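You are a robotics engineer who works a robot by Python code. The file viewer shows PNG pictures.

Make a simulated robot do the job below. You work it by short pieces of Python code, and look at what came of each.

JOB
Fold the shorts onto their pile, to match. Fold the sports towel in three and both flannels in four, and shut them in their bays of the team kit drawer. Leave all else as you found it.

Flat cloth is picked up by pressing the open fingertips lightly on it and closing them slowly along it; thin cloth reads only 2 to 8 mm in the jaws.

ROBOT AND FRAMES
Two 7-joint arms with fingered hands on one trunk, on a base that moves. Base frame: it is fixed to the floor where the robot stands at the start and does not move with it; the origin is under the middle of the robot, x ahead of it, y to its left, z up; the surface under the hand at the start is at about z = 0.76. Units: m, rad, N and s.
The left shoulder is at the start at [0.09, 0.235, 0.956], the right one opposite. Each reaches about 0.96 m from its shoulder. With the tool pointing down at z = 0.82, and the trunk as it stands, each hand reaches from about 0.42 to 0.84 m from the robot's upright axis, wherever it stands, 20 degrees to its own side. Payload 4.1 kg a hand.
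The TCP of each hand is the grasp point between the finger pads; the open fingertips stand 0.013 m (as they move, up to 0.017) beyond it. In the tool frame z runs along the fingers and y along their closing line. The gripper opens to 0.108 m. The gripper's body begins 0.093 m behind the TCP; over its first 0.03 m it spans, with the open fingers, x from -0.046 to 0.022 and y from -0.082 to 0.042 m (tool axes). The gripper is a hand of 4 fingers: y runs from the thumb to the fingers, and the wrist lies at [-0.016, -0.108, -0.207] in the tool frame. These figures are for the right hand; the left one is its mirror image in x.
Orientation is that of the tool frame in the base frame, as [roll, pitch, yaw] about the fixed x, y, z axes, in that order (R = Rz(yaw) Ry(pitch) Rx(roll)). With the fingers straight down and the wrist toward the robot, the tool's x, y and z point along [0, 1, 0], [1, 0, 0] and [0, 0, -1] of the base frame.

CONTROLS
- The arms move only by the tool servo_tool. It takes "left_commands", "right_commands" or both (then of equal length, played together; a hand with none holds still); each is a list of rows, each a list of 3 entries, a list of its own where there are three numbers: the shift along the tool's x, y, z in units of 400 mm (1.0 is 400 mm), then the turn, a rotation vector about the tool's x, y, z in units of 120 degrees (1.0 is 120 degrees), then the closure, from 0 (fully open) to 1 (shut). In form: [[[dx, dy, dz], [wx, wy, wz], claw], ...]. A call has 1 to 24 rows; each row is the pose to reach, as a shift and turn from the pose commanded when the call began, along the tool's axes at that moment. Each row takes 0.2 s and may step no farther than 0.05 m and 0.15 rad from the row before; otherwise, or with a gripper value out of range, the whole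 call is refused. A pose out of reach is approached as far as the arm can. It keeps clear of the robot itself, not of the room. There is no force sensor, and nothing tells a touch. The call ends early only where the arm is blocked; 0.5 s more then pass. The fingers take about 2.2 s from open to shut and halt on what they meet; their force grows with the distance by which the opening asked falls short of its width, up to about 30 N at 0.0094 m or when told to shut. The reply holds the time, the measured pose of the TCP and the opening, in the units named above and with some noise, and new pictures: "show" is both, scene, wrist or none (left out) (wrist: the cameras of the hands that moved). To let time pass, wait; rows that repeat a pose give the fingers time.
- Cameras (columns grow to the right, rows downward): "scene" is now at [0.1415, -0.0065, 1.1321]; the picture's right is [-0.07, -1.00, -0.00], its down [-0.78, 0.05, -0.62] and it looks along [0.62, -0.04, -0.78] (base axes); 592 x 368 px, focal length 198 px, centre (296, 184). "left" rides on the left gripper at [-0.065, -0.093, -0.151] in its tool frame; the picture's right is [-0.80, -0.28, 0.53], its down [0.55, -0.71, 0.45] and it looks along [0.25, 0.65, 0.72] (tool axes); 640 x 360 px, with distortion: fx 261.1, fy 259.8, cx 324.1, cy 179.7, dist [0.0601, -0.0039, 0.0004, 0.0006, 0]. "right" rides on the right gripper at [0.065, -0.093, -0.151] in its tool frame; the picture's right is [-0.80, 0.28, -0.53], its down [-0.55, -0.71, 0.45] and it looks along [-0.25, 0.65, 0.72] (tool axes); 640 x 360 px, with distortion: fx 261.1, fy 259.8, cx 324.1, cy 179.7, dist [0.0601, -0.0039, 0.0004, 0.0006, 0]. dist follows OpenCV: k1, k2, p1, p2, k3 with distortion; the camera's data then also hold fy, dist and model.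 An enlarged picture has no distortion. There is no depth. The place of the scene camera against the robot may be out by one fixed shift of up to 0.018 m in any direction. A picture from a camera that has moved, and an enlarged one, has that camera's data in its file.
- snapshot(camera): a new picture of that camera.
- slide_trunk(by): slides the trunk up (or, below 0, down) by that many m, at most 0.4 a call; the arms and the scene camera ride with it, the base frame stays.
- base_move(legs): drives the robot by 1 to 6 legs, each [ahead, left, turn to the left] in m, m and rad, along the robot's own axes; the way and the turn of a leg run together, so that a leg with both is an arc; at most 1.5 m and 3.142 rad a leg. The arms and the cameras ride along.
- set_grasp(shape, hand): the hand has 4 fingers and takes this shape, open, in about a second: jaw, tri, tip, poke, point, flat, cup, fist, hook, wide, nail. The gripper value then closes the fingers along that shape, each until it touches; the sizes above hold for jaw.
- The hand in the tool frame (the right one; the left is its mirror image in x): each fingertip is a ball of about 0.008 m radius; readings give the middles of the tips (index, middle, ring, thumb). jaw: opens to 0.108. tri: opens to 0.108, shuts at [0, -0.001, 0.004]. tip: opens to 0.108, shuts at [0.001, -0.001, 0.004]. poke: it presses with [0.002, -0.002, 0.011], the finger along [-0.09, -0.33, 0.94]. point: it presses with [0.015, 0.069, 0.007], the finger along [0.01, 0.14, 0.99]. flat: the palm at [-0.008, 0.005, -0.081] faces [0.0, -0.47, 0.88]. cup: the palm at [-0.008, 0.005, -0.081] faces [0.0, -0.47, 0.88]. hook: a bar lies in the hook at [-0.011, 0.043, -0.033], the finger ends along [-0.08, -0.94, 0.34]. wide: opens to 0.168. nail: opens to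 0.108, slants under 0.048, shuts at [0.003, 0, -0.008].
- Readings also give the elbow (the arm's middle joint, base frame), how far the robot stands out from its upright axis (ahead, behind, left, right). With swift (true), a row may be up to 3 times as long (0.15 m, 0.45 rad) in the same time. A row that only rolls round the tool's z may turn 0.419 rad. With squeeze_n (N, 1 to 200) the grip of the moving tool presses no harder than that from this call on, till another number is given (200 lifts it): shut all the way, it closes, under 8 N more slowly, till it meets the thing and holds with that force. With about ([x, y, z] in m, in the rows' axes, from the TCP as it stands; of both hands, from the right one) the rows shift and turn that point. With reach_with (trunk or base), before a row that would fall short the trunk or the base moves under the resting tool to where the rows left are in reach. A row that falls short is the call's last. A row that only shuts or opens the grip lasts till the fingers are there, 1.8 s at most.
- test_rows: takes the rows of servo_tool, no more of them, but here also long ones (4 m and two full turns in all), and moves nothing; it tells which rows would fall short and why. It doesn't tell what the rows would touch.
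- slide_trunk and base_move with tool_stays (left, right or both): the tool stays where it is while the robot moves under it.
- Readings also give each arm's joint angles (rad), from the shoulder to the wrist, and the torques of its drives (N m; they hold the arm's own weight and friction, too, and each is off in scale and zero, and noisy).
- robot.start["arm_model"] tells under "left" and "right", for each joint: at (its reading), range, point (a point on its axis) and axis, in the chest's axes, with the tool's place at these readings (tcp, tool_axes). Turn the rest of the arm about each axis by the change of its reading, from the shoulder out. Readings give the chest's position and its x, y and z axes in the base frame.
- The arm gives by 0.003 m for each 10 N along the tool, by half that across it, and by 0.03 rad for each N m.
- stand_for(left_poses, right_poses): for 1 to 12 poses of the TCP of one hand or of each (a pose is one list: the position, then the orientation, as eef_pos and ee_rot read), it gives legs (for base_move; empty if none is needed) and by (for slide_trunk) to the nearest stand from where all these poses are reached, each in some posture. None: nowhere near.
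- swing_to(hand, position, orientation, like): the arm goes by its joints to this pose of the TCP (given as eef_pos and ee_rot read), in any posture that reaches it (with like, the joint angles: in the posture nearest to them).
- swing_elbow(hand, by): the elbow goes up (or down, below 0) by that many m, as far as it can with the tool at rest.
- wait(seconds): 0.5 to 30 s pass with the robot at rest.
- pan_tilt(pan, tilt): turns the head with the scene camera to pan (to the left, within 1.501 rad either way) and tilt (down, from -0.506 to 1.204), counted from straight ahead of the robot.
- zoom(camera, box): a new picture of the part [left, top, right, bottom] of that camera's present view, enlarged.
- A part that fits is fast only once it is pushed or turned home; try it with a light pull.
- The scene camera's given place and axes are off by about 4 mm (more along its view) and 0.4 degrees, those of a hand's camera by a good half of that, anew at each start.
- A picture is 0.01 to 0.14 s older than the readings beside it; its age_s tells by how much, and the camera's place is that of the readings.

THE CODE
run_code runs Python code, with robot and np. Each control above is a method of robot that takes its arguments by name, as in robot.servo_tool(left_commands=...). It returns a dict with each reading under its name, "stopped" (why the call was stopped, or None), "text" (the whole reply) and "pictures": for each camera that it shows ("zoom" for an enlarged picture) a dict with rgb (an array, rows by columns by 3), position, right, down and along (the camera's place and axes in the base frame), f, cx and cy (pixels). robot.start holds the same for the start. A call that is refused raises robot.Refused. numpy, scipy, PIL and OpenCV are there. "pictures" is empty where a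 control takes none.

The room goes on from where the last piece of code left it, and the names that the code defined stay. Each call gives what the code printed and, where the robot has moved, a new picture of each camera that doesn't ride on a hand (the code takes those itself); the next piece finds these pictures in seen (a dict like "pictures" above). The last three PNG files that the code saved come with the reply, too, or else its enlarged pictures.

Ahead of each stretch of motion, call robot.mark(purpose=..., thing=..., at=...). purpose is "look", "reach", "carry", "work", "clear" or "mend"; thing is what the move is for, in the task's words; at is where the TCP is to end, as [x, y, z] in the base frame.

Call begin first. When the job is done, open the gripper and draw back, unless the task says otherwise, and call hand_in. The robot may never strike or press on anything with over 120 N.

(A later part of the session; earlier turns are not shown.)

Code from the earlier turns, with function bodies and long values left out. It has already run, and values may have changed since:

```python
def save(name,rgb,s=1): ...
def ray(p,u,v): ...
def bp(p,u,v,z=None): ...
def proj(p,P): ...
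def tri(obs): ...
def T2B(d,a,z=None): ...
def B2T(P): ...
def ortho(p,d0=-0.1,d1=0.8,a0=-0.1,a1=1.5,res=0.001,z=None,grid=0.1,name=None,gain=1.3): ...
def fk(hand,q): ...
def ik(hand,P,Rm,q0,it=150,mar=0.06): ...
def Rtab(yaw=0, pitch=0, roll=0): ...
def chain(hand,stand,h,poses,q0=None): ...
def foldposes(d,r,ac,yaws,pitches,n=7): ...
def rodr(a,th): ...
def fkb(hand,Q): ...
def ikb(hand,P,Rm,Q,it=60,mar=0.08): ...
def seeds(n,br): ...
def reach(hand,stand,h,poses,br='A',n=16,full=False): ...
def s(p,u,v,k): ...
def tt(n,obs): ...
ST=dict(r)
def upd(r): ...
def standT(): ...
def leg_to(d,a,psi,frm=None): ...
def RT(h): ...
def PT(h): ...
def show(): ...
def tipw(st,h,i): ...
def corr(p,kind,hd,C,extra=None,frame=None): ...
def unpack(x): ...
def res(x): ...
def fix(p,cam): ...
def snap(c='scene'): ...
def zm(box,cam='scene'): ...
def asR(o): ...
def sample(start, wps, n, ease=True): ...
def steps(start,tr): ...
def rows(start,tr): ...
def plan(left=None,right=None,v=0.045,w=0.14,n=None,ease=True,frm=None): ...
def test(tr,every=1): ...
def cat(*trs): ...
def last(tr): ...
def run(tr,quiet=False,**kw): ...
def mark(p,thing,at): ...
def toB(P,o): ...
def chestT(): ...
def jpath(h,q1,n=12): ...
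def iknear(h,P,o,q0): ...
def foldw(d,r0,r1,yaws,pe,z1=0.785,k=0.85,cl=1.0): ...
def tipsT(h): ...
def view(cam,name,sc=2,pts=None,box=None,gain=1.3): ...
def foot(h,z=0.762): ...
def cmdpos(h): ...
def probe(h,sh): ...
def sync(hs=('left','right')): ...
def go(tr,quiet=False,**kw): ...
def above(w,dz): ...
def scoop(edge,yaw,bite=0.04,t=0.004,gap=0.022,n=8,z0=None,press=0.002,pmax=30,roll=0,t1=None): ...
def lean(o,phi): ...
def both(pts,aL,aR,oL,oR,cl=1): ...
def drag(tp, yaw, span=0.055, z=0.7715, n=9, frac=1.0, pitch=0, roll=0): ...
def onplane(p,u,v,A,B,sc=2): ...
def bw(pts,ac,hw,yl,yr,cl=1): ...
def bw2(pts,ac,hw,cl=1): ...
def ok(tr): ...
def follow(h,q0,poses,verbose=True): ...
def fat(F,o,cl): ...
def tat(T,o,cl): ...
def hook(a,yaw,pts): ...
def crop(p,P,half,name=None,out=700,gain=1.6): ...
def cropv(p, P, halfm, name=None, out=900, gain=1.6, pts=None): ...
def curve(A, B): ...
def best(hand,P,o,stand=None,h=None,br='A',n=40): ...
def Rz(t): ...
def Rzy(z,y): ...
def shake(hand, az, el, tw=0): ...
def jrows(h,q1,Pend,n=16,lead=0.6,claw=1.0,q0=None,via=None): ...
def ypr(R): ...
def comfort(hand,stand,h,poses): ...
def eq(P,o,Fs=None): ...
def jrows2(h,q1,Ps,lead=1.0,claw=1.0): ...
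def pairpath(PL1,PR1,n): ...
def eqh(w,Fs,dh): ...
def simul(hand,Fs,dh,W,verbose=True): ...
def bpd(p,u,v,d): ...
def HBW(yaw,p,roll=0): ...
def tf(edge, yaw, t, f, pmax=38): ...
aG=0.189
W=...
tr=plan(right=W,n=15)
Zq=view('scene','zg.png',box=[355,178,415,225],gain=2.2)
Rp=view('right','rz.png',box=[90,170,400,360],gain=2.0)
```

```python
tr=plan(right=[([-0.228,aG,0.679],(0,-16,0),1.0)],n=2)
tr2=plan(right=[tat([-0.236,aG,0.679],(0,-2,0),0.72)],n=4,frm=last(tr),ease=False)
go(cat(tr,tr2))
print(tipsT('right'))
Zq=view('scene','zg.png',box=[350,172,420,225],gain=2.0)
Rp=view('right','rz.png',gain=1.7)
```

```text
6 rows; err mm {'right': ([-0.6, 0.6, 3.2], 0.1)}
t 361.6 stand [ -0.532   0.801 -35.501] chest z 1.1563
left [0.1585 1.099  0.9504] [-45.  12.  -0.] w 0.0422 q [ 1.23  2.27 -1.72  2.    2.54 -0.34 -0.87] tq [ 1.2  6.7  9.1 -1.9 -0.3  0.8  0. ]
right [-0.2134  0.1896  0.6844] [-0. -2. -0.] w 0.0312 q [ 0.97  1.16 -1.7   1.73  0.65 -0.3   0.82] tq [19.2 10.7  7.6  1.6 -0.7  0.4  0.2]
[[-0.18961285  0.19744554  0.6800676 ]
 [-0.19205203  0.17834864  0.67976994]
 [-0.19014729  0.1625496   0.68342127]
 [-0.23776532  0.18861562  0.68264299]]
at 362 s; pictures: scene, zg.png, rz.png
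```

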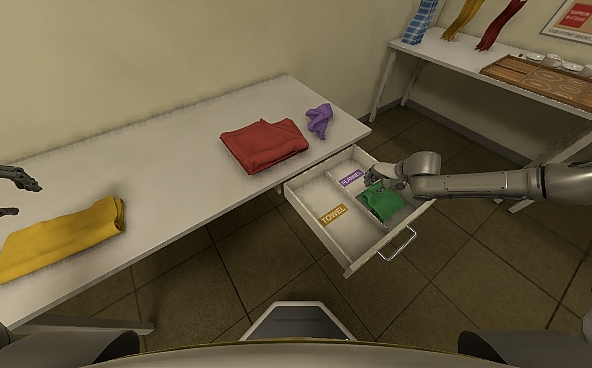

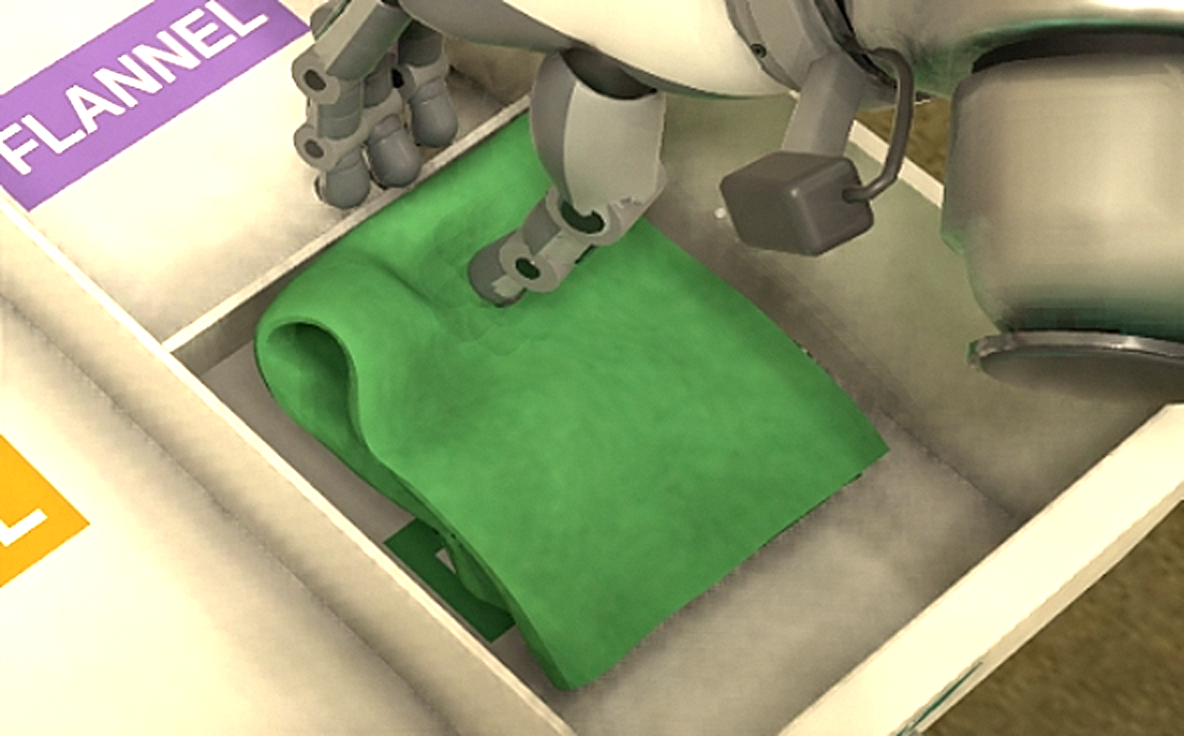

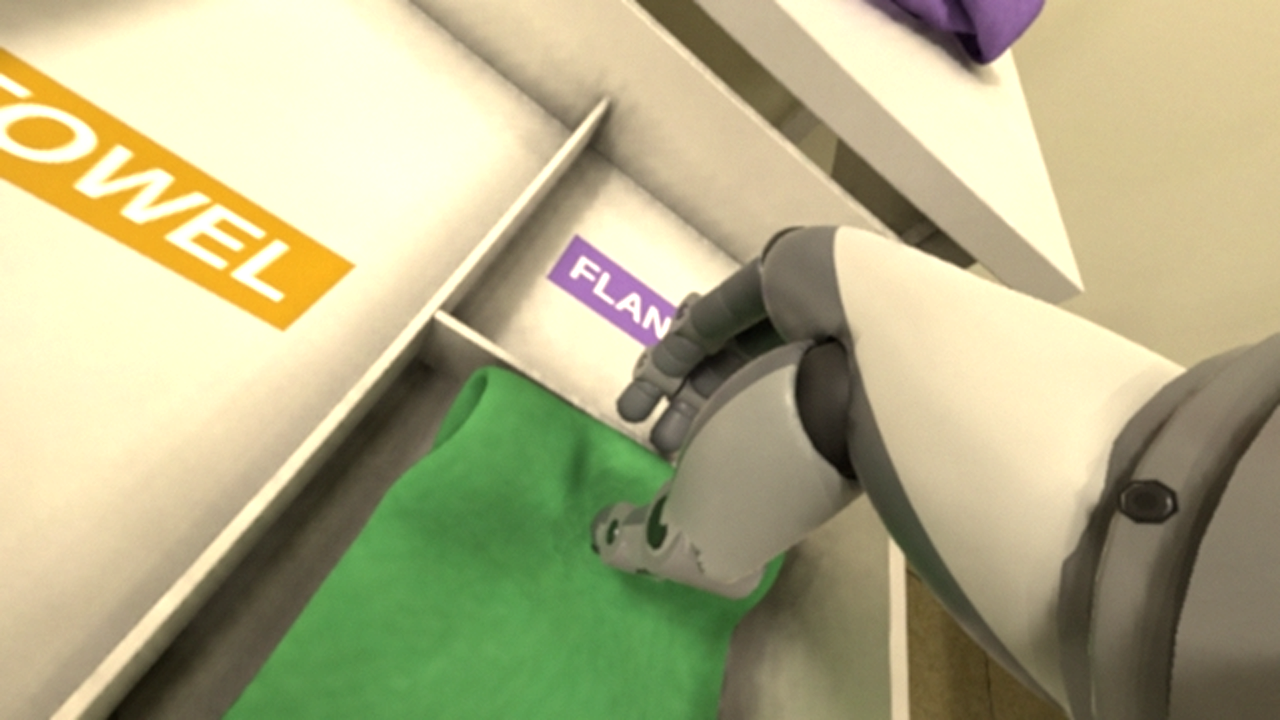

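```python
mark('work','green flannel, settle in its bay',[-0.275,0.205,0.657])
W=[([-0.222,0.197,0.705],(0,0,0),0.8,0.3),([-0.245,0.205,0.695],(0,2,0),1.0,0.6),([-0.252,0.205,0.6565],(0,4,0),1.0,1.0)]
tr=plan(right=W,n=8)
tr2=plan(right=[([-0.276,0.205,0.6565],(0,4,0),1.0)],n=4,frm=last(tr))
go(cat(tr,tr2),quiet=True)
mark('clear','green flannel',[-0.25,0.30,0.85])
tr=plan(right=[([-0.276,0.207,0.70],(0,4,0),1.0,0.3),([-0.25,0.25,0.83],(0,-5,0),0.8,1.0)],n=7)
go(tr)
Zq=view('scene','zg.png',box=[350,178,420,231],gain=2.0)
Rp=view('right','rz.png',gain=1.7)
```

```text
7 rows; err mm {'right': ([-0.2, 1.8, 1.8], 0.4)}
t 366.9 stand [ -0.532   0.801 -35.501] chest z 1.1563
left [0.1588 1.0987 0.9502] [-45.  12.  -0.] w 0.0422 q [ 1.23  2.27 -1.73  2.    2.54 -0.34 -0.87] tq [ 2.6  7.5  8.9 -2.2 -0.2  0.6 -0.1]
right [-0.2502  0.2518  0.8318] [-0. -5.  0.] w 0.0188 q [ 1.21  1.42 -1.7   2.21  0.83 -0.58  0.82] tq [17.9  8.4  8.4  2.  -1.   0.5  0.2]
at 367 s; pictures: scene, zg.png, rz.png
```

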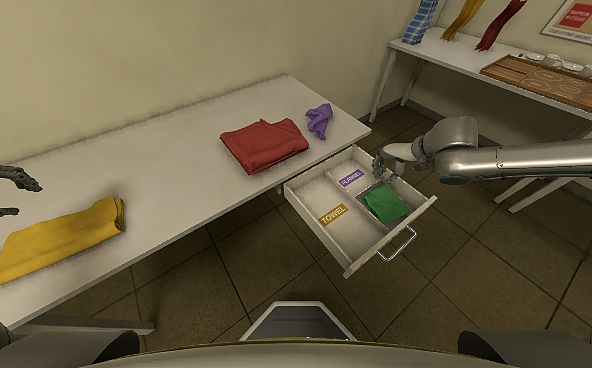

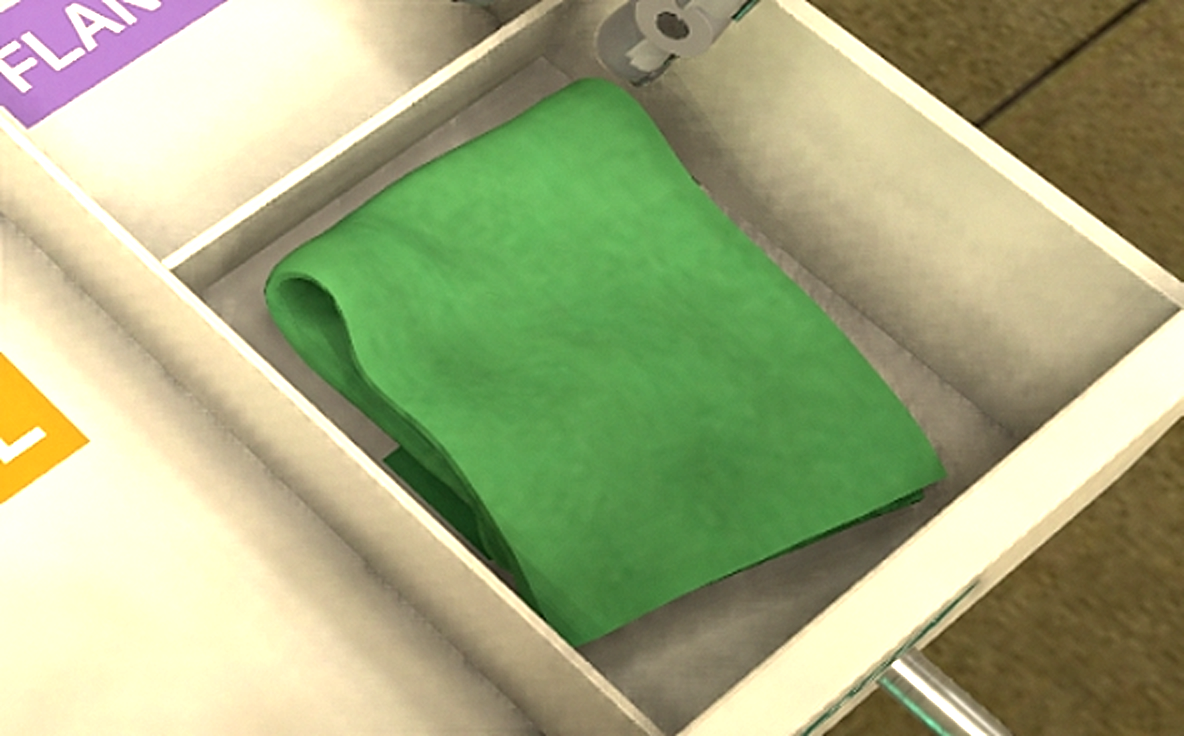

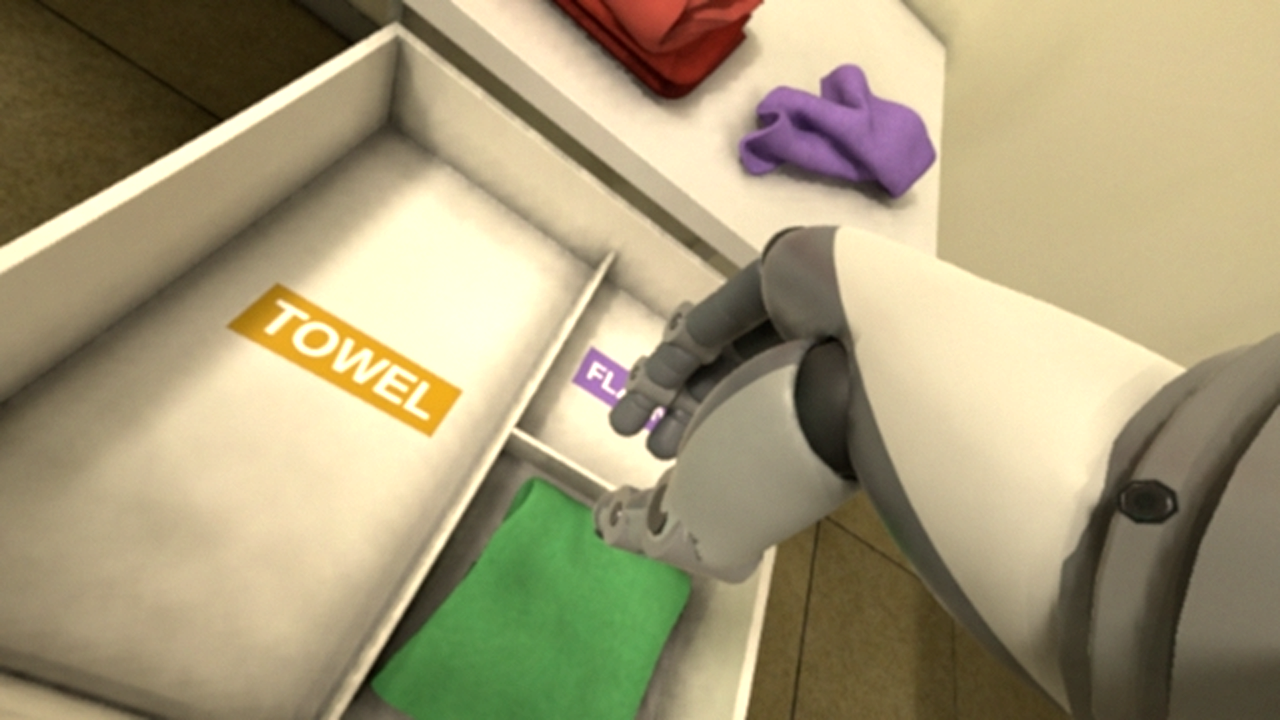

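```python
ortho(Zq,-0.40,-0.15,0.07,0.32,0.0003,z=0.648,grid=0.05,name='o.png',gain=1.8)
tt('spineL',[s(Rp,530,480,2),s(Zq,268,285,2)]);tt('endL',[s(Rp,374,688,2),s(Zq,578,645,2)]);tt('spineR',[s(Rp,691,585,2),s(Zq,600,80,2)])
Zy=view('scene','zy.png',box=[0,170,150,300],gain=1.4)
Lz=view('left','lz.png',gain=1.4)
```

```text
spineL [-0.2103  0.2494  0.6518] [[np.float64(0.0), np.float64(-0.1)], [np.float64(-0.1), np.float64(0.2)]]
endL [-0.3387  0.2696  0.6548] [[np.float64(-0.3), np.float64(0.8)], [np.float64(-1.4), np.float64(-0.7)]]
spineR [-0.2175  0.1094  0.6512] [[np.float64(0.1), np.float64(-0.2)], [np.float64(0.1), np.float64(0.4)]]
at 367 s; pictures: o.png, zy.png, lz.png
```

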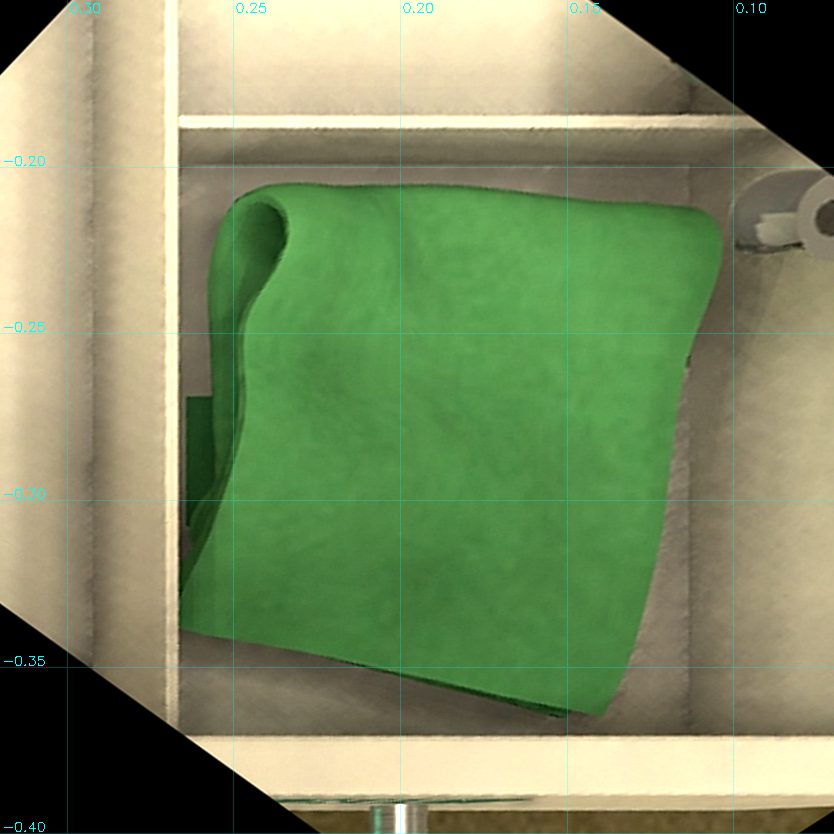

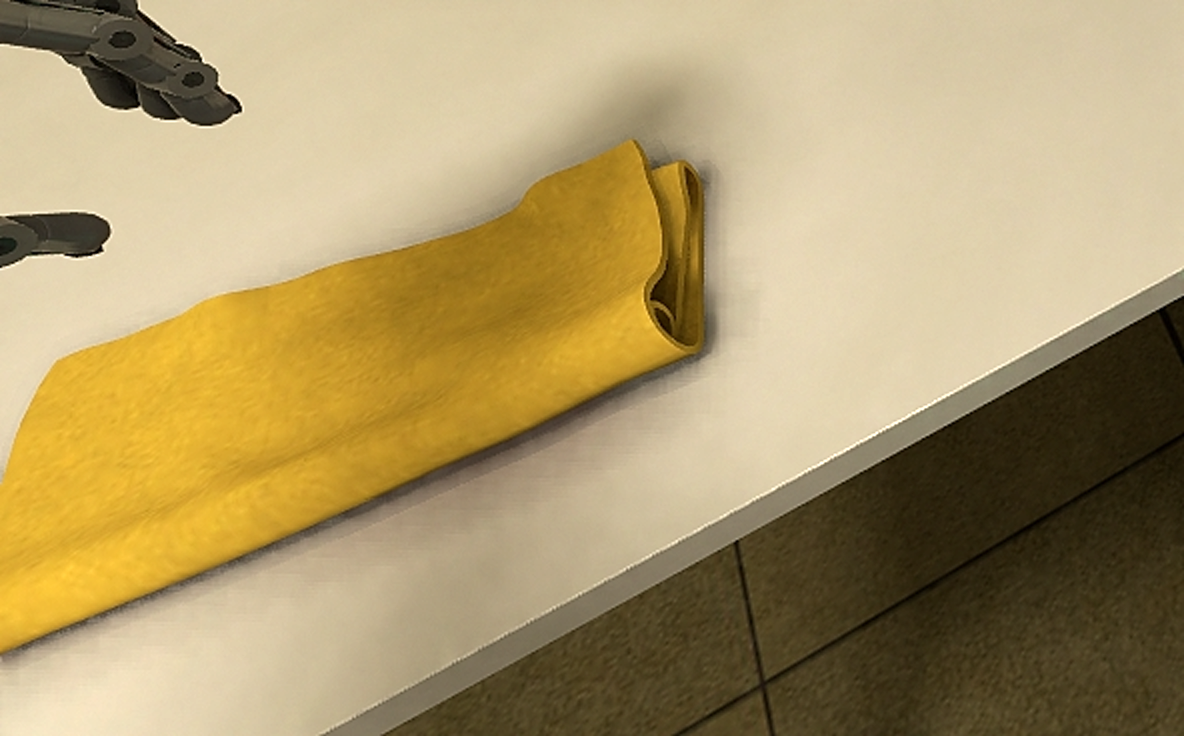

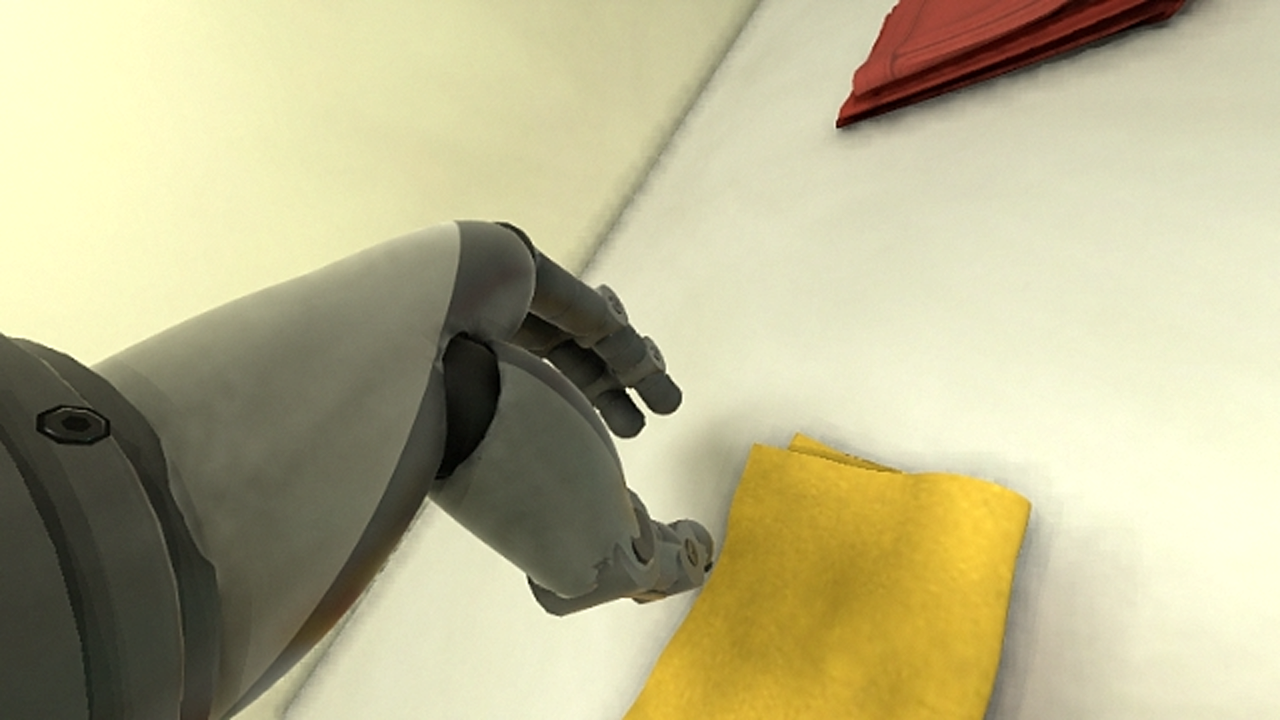

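```python
ortho(Zy,0.0,0.36,0.95,1.36,0.0005,z=0.772,grid=0.05,name='o.png',gain=1.4)
h=0.21
PKr=[([0.18,1.03,0.785],Rtab(85,10,0)),([0.18,1.055,0.78],Rtab(85,25,0)),([0.18,1.06,0.92],Rtab(85,15,0))]
PKl=[([0.17,1.28,0.785],Rtab(-95,10,0)),([0.17,1.25,0.78],Rtab(-95,25,0)),([0.17,1.25,0.92],Rtab(-95,15,0))]
PLr=[([-0.28,0.385,0.88],Rtab(0,15,0)),([-0.28,0.385,0.665],Rtab(0,0,0))]
PLl=[([-0.10,0.385,0.88],Rtab(180,15,0)),([-0.10,0.385,0.665],Rtab(180,0,0))]
for st in [(-0.36,1.15,0),(-0.42,1.15,-5)]:
    for hand,PP in (('right',PKr),('left',PKl)):
        Q,c,pts=comfort(hand,st,h,PP)
        for k in range(len(PP)): print(st,hand,np.round(Q[k],2),round(c[k],2),np.round(pts[k,3],2))
for st in [(-0.33,0.88,-70),(-0.28,0.90,-80),(-0.28,0.88,-88)]:
    for hand,PP in (('right',PLr),('left',PLl)):
        Q,c,pts=comfort(hand,st,h,PP)
        for k in range(len(PP)): print(st,hand,np.round(Q[k],2),round(c[k],2),np.round(pts[k,3],2))
```

```text
(-0.36, 1.15, 0) right [ 0.61  0.87 -0.76  1.99  1.48 -1.   -0.59] 0.26 [-0.07  0.66  0.96]
(-0.36, 1.15, 0) right [ 0.46  0.76 -0.58  1.92  1.64 -0.96 -0.83] 0.25 [-0.1   0.68  0.91]
(-0.36, 1.15, 0) right [ 0.81  0.98 -0.74  2.13  1.65 -0.96 -0.4 ] 0.39 [-0.04  0.64  1.04]
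(-0.36, 1.15, 0) left [ 0.71  0.93 -0.86  1.94  1.7  -1.01 -0.81] 0.29 [-0.05  1.65  1.  ]
(-0.36, 1.15, 0) left [ 0.53  0.78 -0.62  1.83  1.83 -1.07 -1.02] 0.31 [-0.08  1.63  0.93]
(-0.36, 1.15, 0) left [ 0.85  0.99 -0.74  2.06  1.86 -1.04 -0.64] 0.42 [-0.03  1.66  1.05]
(-0.42, 1.15, -5) right [ 0.85  0.73 -0.91  1.69  1.64 -0.99 -0.75] 0.2 [-0.09  0.69  0.99]
(-0.42, 1.15, -5) right [ 0.77  0.7  -0.84  1.61  1.88 -0.89 -1.01] 0.26 [-0.11  0.69  0.97]
(-0.42, 1.15, -5) right [ 0.95  0.77 -0.77  1.82  1.71 -1.07 -0.56] 0.26 [-0.08  0.68  1.03]
(-0.42, 1.15, -5) left [ 0.64  0.89 -0.67  1.79  1.7  -1.14 -0.89] 0.27 [-0.08  1.62  0.98]
(-0.42, 1.15, -5) left [ 0.52  0.74 -0.47  1.68  1.82 -1.19 -1.08] 0.32 [-0.1   1.59  0.92]
(-0.42, 1.15, -5) left [ 0.87  1.04 -0.73  1.9   1.95 -1.06 -0.75] 0.37 [-0.05  1.64  1.07]
(-0.33, 0.88, -70) right [ 0.55  1.11 -0.76  2.4   1.18 -0.79  0.02] 0.73 [-0.77  0.46  1.02]
(-0.33, 0.88, -70) right [ 0.44  0.82 -0.99  2.04  0.87 -0.89 -0.13] 0.22 [-0.71  0.49  0.91]
(-0.33, 0.88, -70) left [ 0.94  0.78 -0.83  1.82  1.94 -1.2  -0.92] 0.4 [0.22 0.67 1.03]
(-0.33, 0.88, -70) left [ 0.79  0.57 -1.05  1.59  1.5  -1.13 -1.01] 0.24 [0.16 0.67 0.94]
(-0.28, 0.9, -80) right [ 0.72  1.03 -0.83  2.25  1.42 -0.82 -0.23] 0.49 [-0.75  0.52  1.03]
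(-0.28, 0.9, -80) right [ 0.61  0.77 -1.1   1.92  1.07 -0.85 -0.31] 0.16 [-0.69  0.53  0.93]
(-0.28, 0.9, -80) left [ 0.85  0.9  -0.78  1.95  1.87 -1.09 -0.79] 0.37 [0.26 0.65 1.03]
(-0.28, 0.9, -80) left [ 0.67  0.65 -0.96  1.7   1.4  -1.1  -0.87] 0.2 [0.19 0.65 0.93]
(-0.28, 0.88, -88) right [ 0.81  0.86 -0.91  2.21  1.4  -0.89 -0.24] 0.44 [-0.74  0.52  1.01]
(-0.28, 0.88, -88) right [ 0.71  0.64 -1.19  1.87  1.08 -0.88 -0.32] 0.17 [-0.68  0.54  0.93]
(-0.28, 0.88, -88) left [ 0.73  1.17 -0.77  2.13  1.92 -0.93 -0.77] 0.49 [0.29 0.63 1.07]
(-0.28, 0.88, -88) left [ 0.59  0.89 -1.01  1.89  1.4  -0.93 -0.76] 0.19 [0.23 0.62 0.96]
at 367 s; pictures: o.png
```

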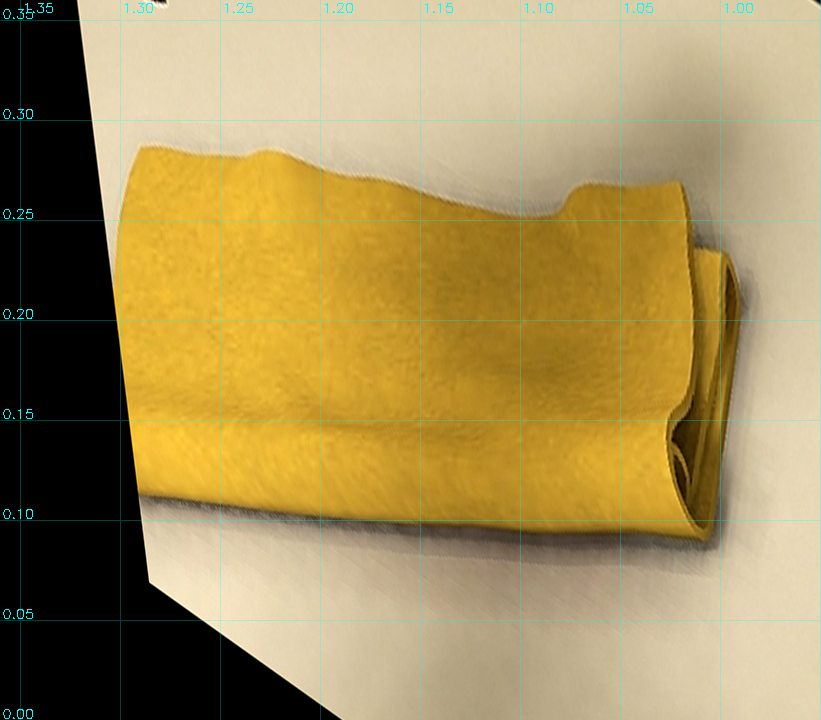

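```python
PS=(-0.40,1.15,-3)
Rw=eq([0.17,0.99,0.92],(85,10,0),PS)+(0.45,);Lw=eq([0.185,1.31,0.92],(-95,10,0),PS)+(0.45,)
print(np.round(Rw[0],3),ypr(Rw[1]),np.round(Lw[0],3),ypr(Lw[1]))
tr=plan(right=[Rw],left=[([0.17,0.90,0.96],(-80,8,0),0.5),Lw])
for hh in tr:
    Q,w=follow(hh,ST[hh+'_joint angles'],tr[hh]);print(hh,len(Q),np.round(Q[-1],2),w)
mark('reach','sports towel',[0.175,1.15,0.785])
go(tr)
print(B2T(np.array(ST['right_elbow'])),B2T(np.array(ST['left_elbow'])))
```

```text
[-0.138  0.36   0.92 ] [52. 10.  0.] [0.047 0.622 0.92 ] [-128.   10.   -0.]
left 14 [ 1.04  1.18 -0.97  1.89  2.09 -1.   -0.88] 3.4477849215220283e-12
right 14 [ 1.05  1.1  -0.99  1.97  1.91 -0.91 -0.63] 3.7905637493275243e-13
14 rows; err mm {'left': ([1.7, 0.6, 0.0], 0.4), 'right': ([1.1, -1.0, 1.4], 0.2)}
t 370.8 stand [ -0.532   0.801 -35.501] chest z 1.1555
left [0.0486 0.6227 0.92  ] [-127.   10.   -0.] w 0.0592 q [ 1.36  1.26 -1.41  1.88  2.35 -0.82 -1.05] tq [18.8  7.4 10.5 -0.8 -0.1  0.7 -0.1]
right [-0.1366  0.3593  0.9214] [53. 10.  0.] w 0.0569 q [ 1.42  1.18 -1.47  1.96  2.2  -0.65 -0.81] tq [22.8  6.8  9.5  1.  -0.3  0.6  0.2]
[-0.53498018  0.18226974  1.219     ] [0.04831922 1.0356468  1.2143    ]
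at 371 s; pictures: scene
```

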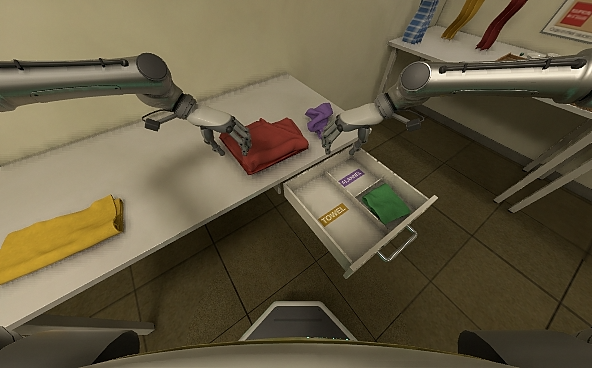

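```python
r=robot.base_move(legs=[leg_to(*PS)]);upd(r);print(r['stopped']);sync();show()
Zy=view('scene','zy.png',box=[206,130,386,250],gain=1.4)
Lz=view('left','lz.png',gain=1.4)
Rp=view('right','rz.png',gain=1.4)
```

```text
None
t 373.6 stand [-0.401  1.145 -3.358] chest z 1.1543
left [0.1886 1.3045 0.9208] [-95.  10.  -0.] w 0.0592 q [ 1.36  1.25 -1.4   1.88  2.35 -0.82 -1.06] tq [19.   8.2 10.6 -0.5  0.1  0.6 -0.2]
right [0.1699 0.9838 0.9214] [85. 10.  0.] w 0.0573 q [ 1.42  1.18 -1.47  1.96  2.2  -0.65 -0.81] tq [22.9  7.   9.6  0.6 -0.3  0.7  0.2]
at 374 s; pictures: scene, zy.png, lz.png, rz.png
```

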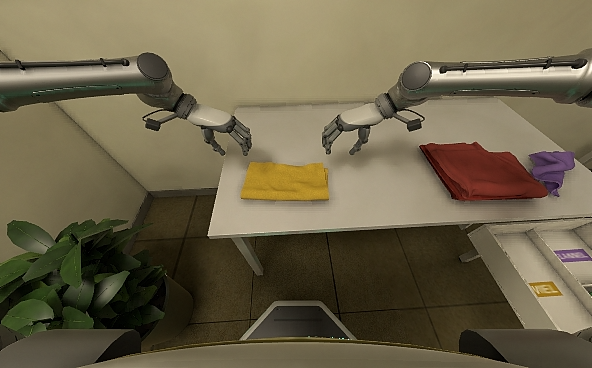

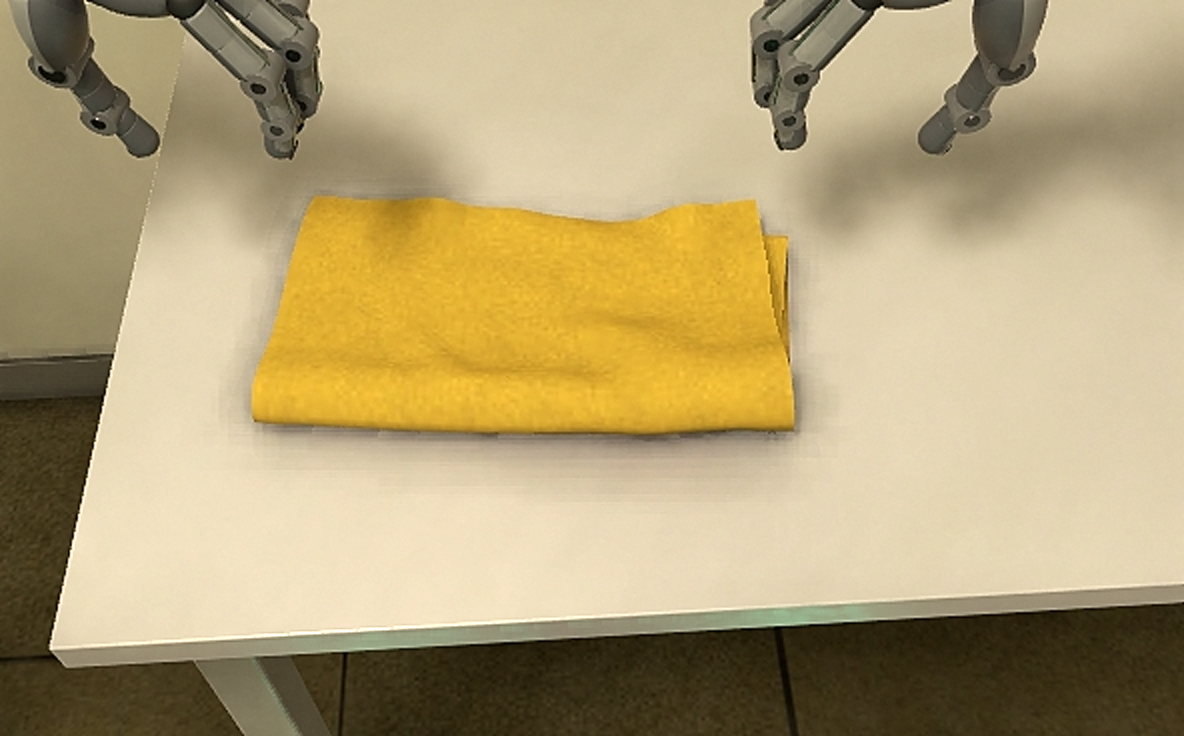

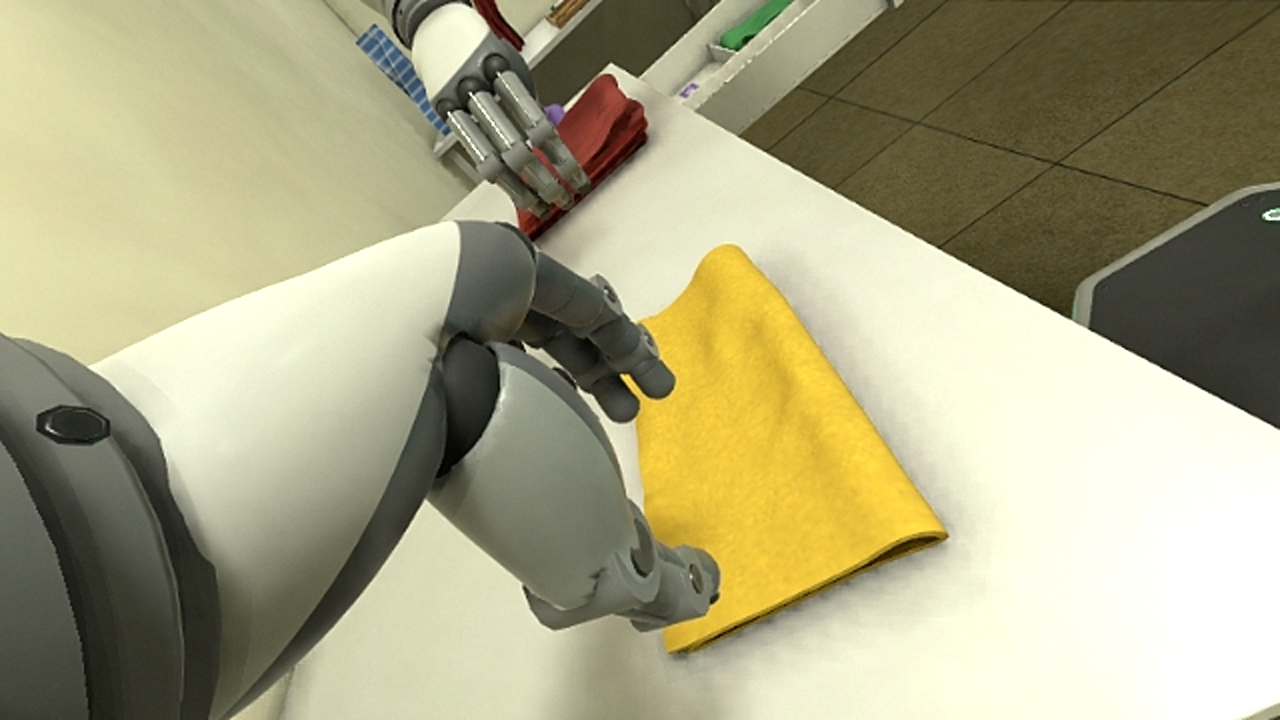

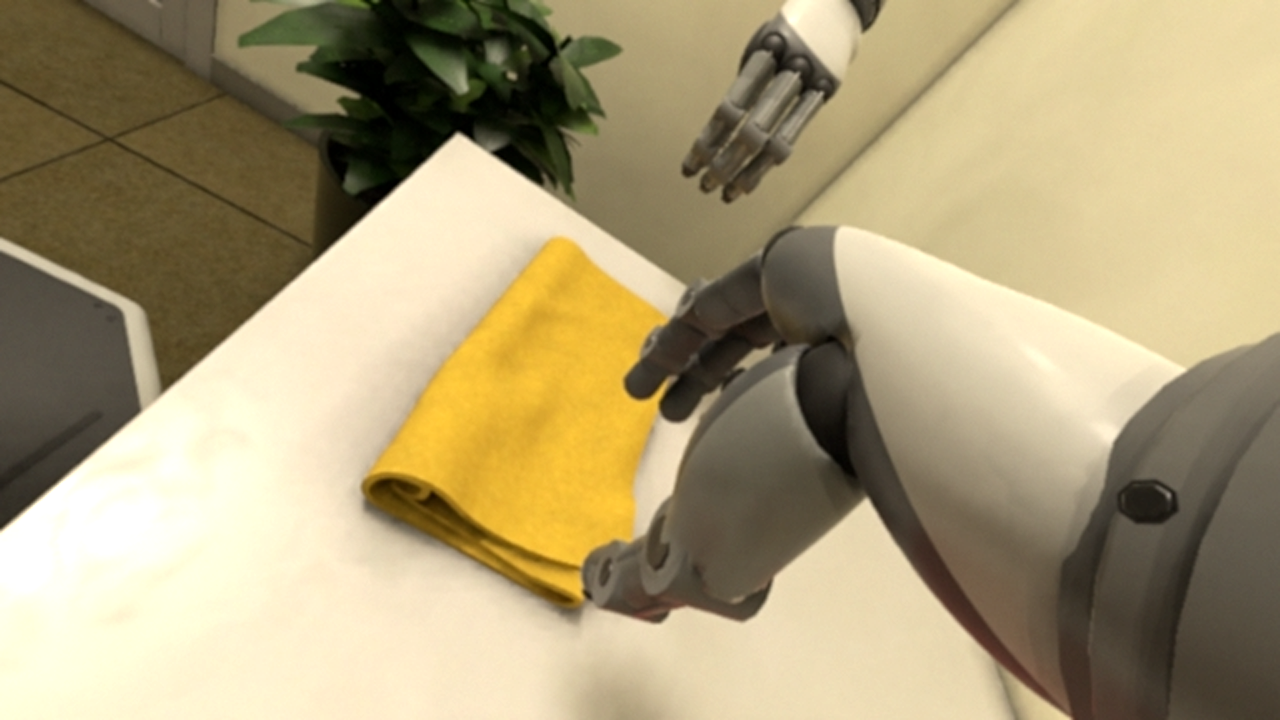

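```python
ortho(Zy,0.03,0.36,0.95,1.38,0.0005,z=0.772,grid=0.05,name='o.png',gain=1.3)
Lq=view('left','lz.png',box=[315,245,495,345],gain=1.4)
Rq=view('right','rz.png',box=[165,215,325,315],gain=1.4)
```

```text
at 374 s; pictures: o.png, lz.png, rz.png
```

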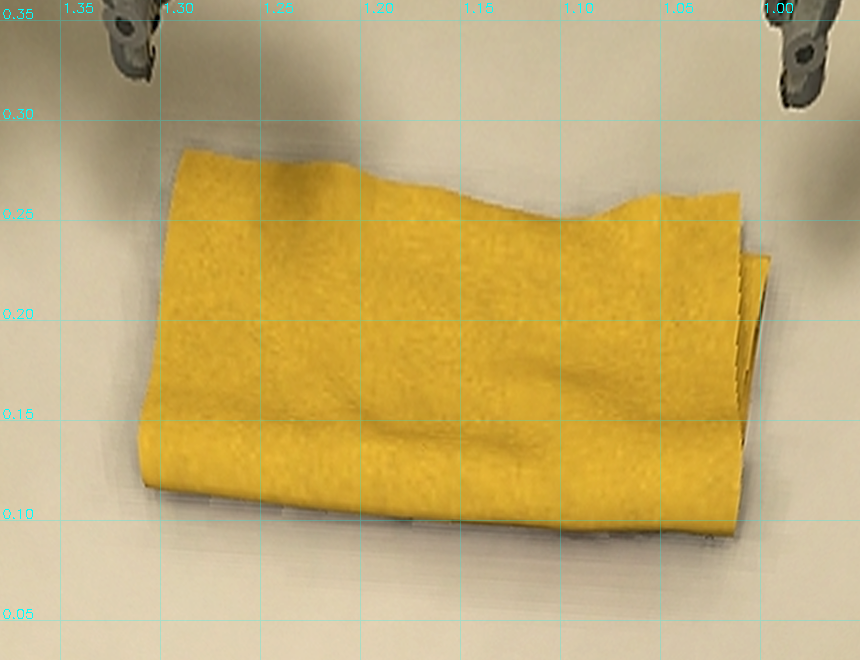

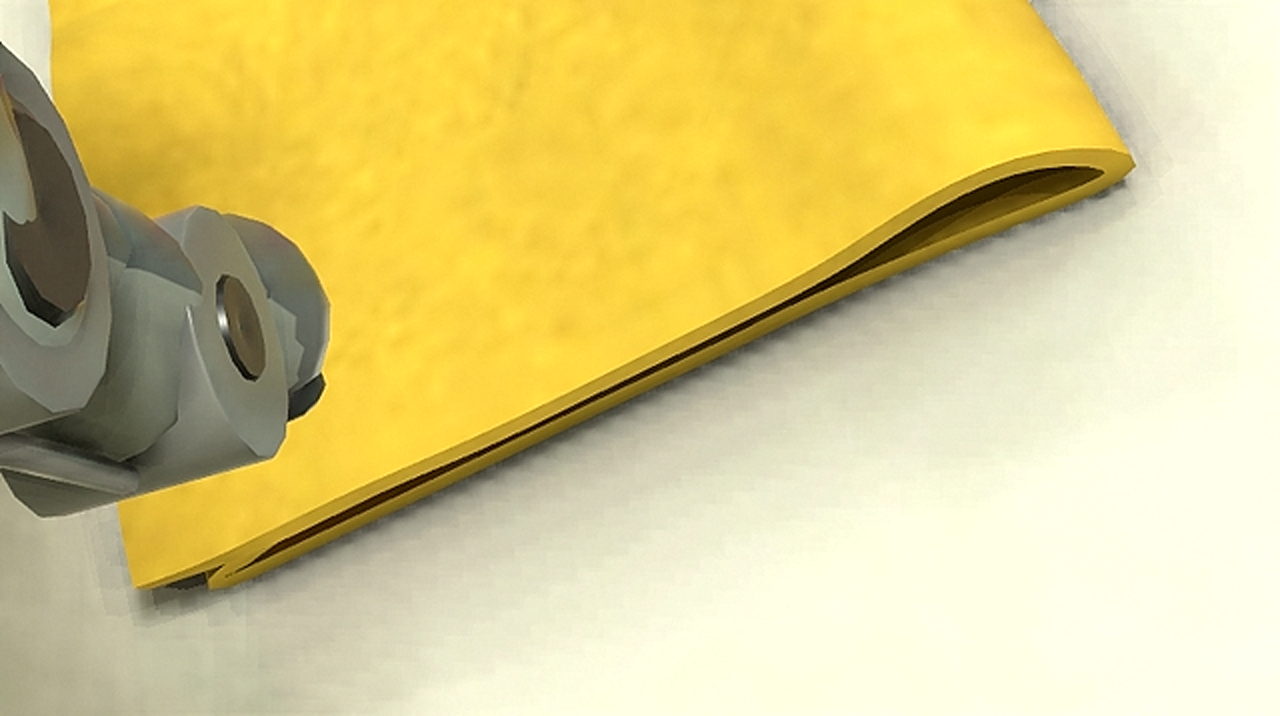

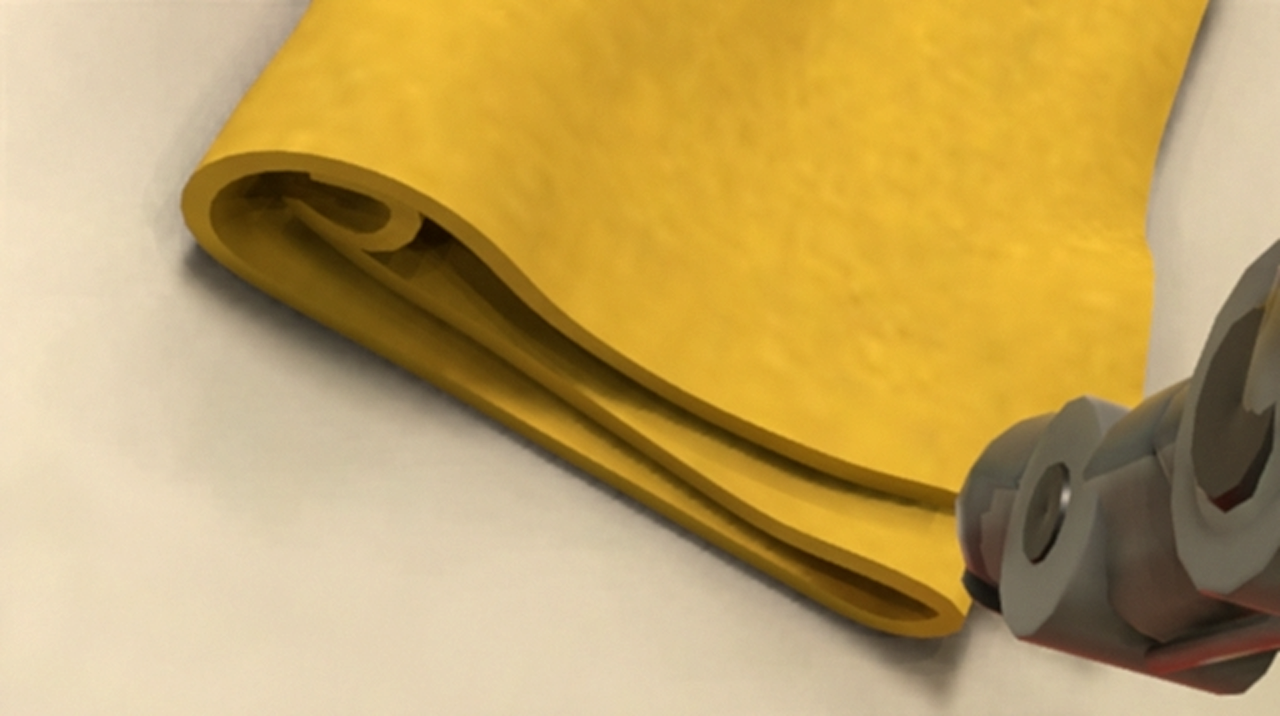

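```python
print([np.round(B2T(bp(*s(Rq,*x,2),z=0.759))[:2],4).tolist() for x in [(230,272),(450,395),(650,510),(880,632)]])
print([np.round(B2T(bp(*s(Lq,*x,2),z=0.759))[:2],4).tolist() for x in [(1100,192),(850,300),(550,440),(230,582)]])
sR=scoop([0.172,1.003],83.5,bite=0.056,gap=0.012,t=0.009,t1=0.008,press=0.003,n=12)
sL=scoop([0.195,1.301],-96.5,bite=0.054,gap=0.012,t=0.008,t1=0.008,press=0.003,n=12)
up=lambda w,dz:(w[0]+np.array([0,0,dz]),w[1],w[2])
tr=plan(right=[up(sR[0],0.03),sR[0]],left=[up(sL[0],0.03),sL[0]],n=9)
full=cat(tr,{'right':sR[1:],'left':sL[1:]});test(full)
go(cat(tr,{'right':sR[1:9],'left':sL[1:9]}))
print(tipsT('right'),tipsT('left'))
Zy=view('scene','zy.png',box=[216,140,356,227],gain=1.4)
Lq=view('left','lz.png',box=[240,140,520,340],gain=1.4)
Rq=view('right','rz.png',box=[130,140,410,340],gain=1.4)
```

```text
[[0.1063, 1.0141], [0.1434, 1.0093], [0.1793, 1.0043], [0.2225, 0.9996]]
[[0.1258, 1.3032], [0.1634, 1.2975], [0.2135, 1.2914], [0.2722, 1.2833]]
23 of 23 rows: every row is in reach
left fingertips at the last pose, as now bent (base frame): [[0.957, 0.78, 0.787], [0.973, 0.771, 0.787], [0.99, 0.764, 0.791], [1.0, 0.834, 0.754]]
right fingertips at the last pose, as now bent (base frame): [[0.9, 0.652, 0.787], [0.916, 0.644, 0.786], [0.932, 0.633, 0.791], [0.88, 0.586, 0.754]]
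17 rows; err mm {'left': ([0.9, -0.4, 1.7], 0.3), 'right': ([-0.4, -2.5, 0.8], 0.2)}
t 377.4 stand [-0.401  1.145 -3.472] chest z 1.1571
left [0.1919 1.2649 0.7761] [-96.  15.   0.] w 0.0199 q [ 1.1   1.03 -1.38  1.69  2.31 -0.7  -1.28] tq [18.3  8.7  8.8  0.7 -0.1  0.2 -0.1]
right [0.1758 1.0378 0.7754] [84. 15. -0.] w 0.02 q [ 1.18  0.94 -1.49  1.81  2.08 -0.44 -0.92] tq [20.2  6.6  7.   1.7 -0.3 -0.   0.2]
[[0.16957462 1.05474802 0.77625832]
 [0.18776826 1.05367847 0.77726695]
 [0.20414393 1.04720108 0.77934807]
 [0.17344606 1.02833367 0.77173021]] [[0.18207806 1.25020307 0.77684925]
 [0.19943448 1.24612887 0.77633403]
 [0.21689948 1.24854694 0.77961073]
 [0.19234893 1.27434069 0.77219906]]
at 377 s; pictures: scene, zy.png, lz.png, rz.png
```

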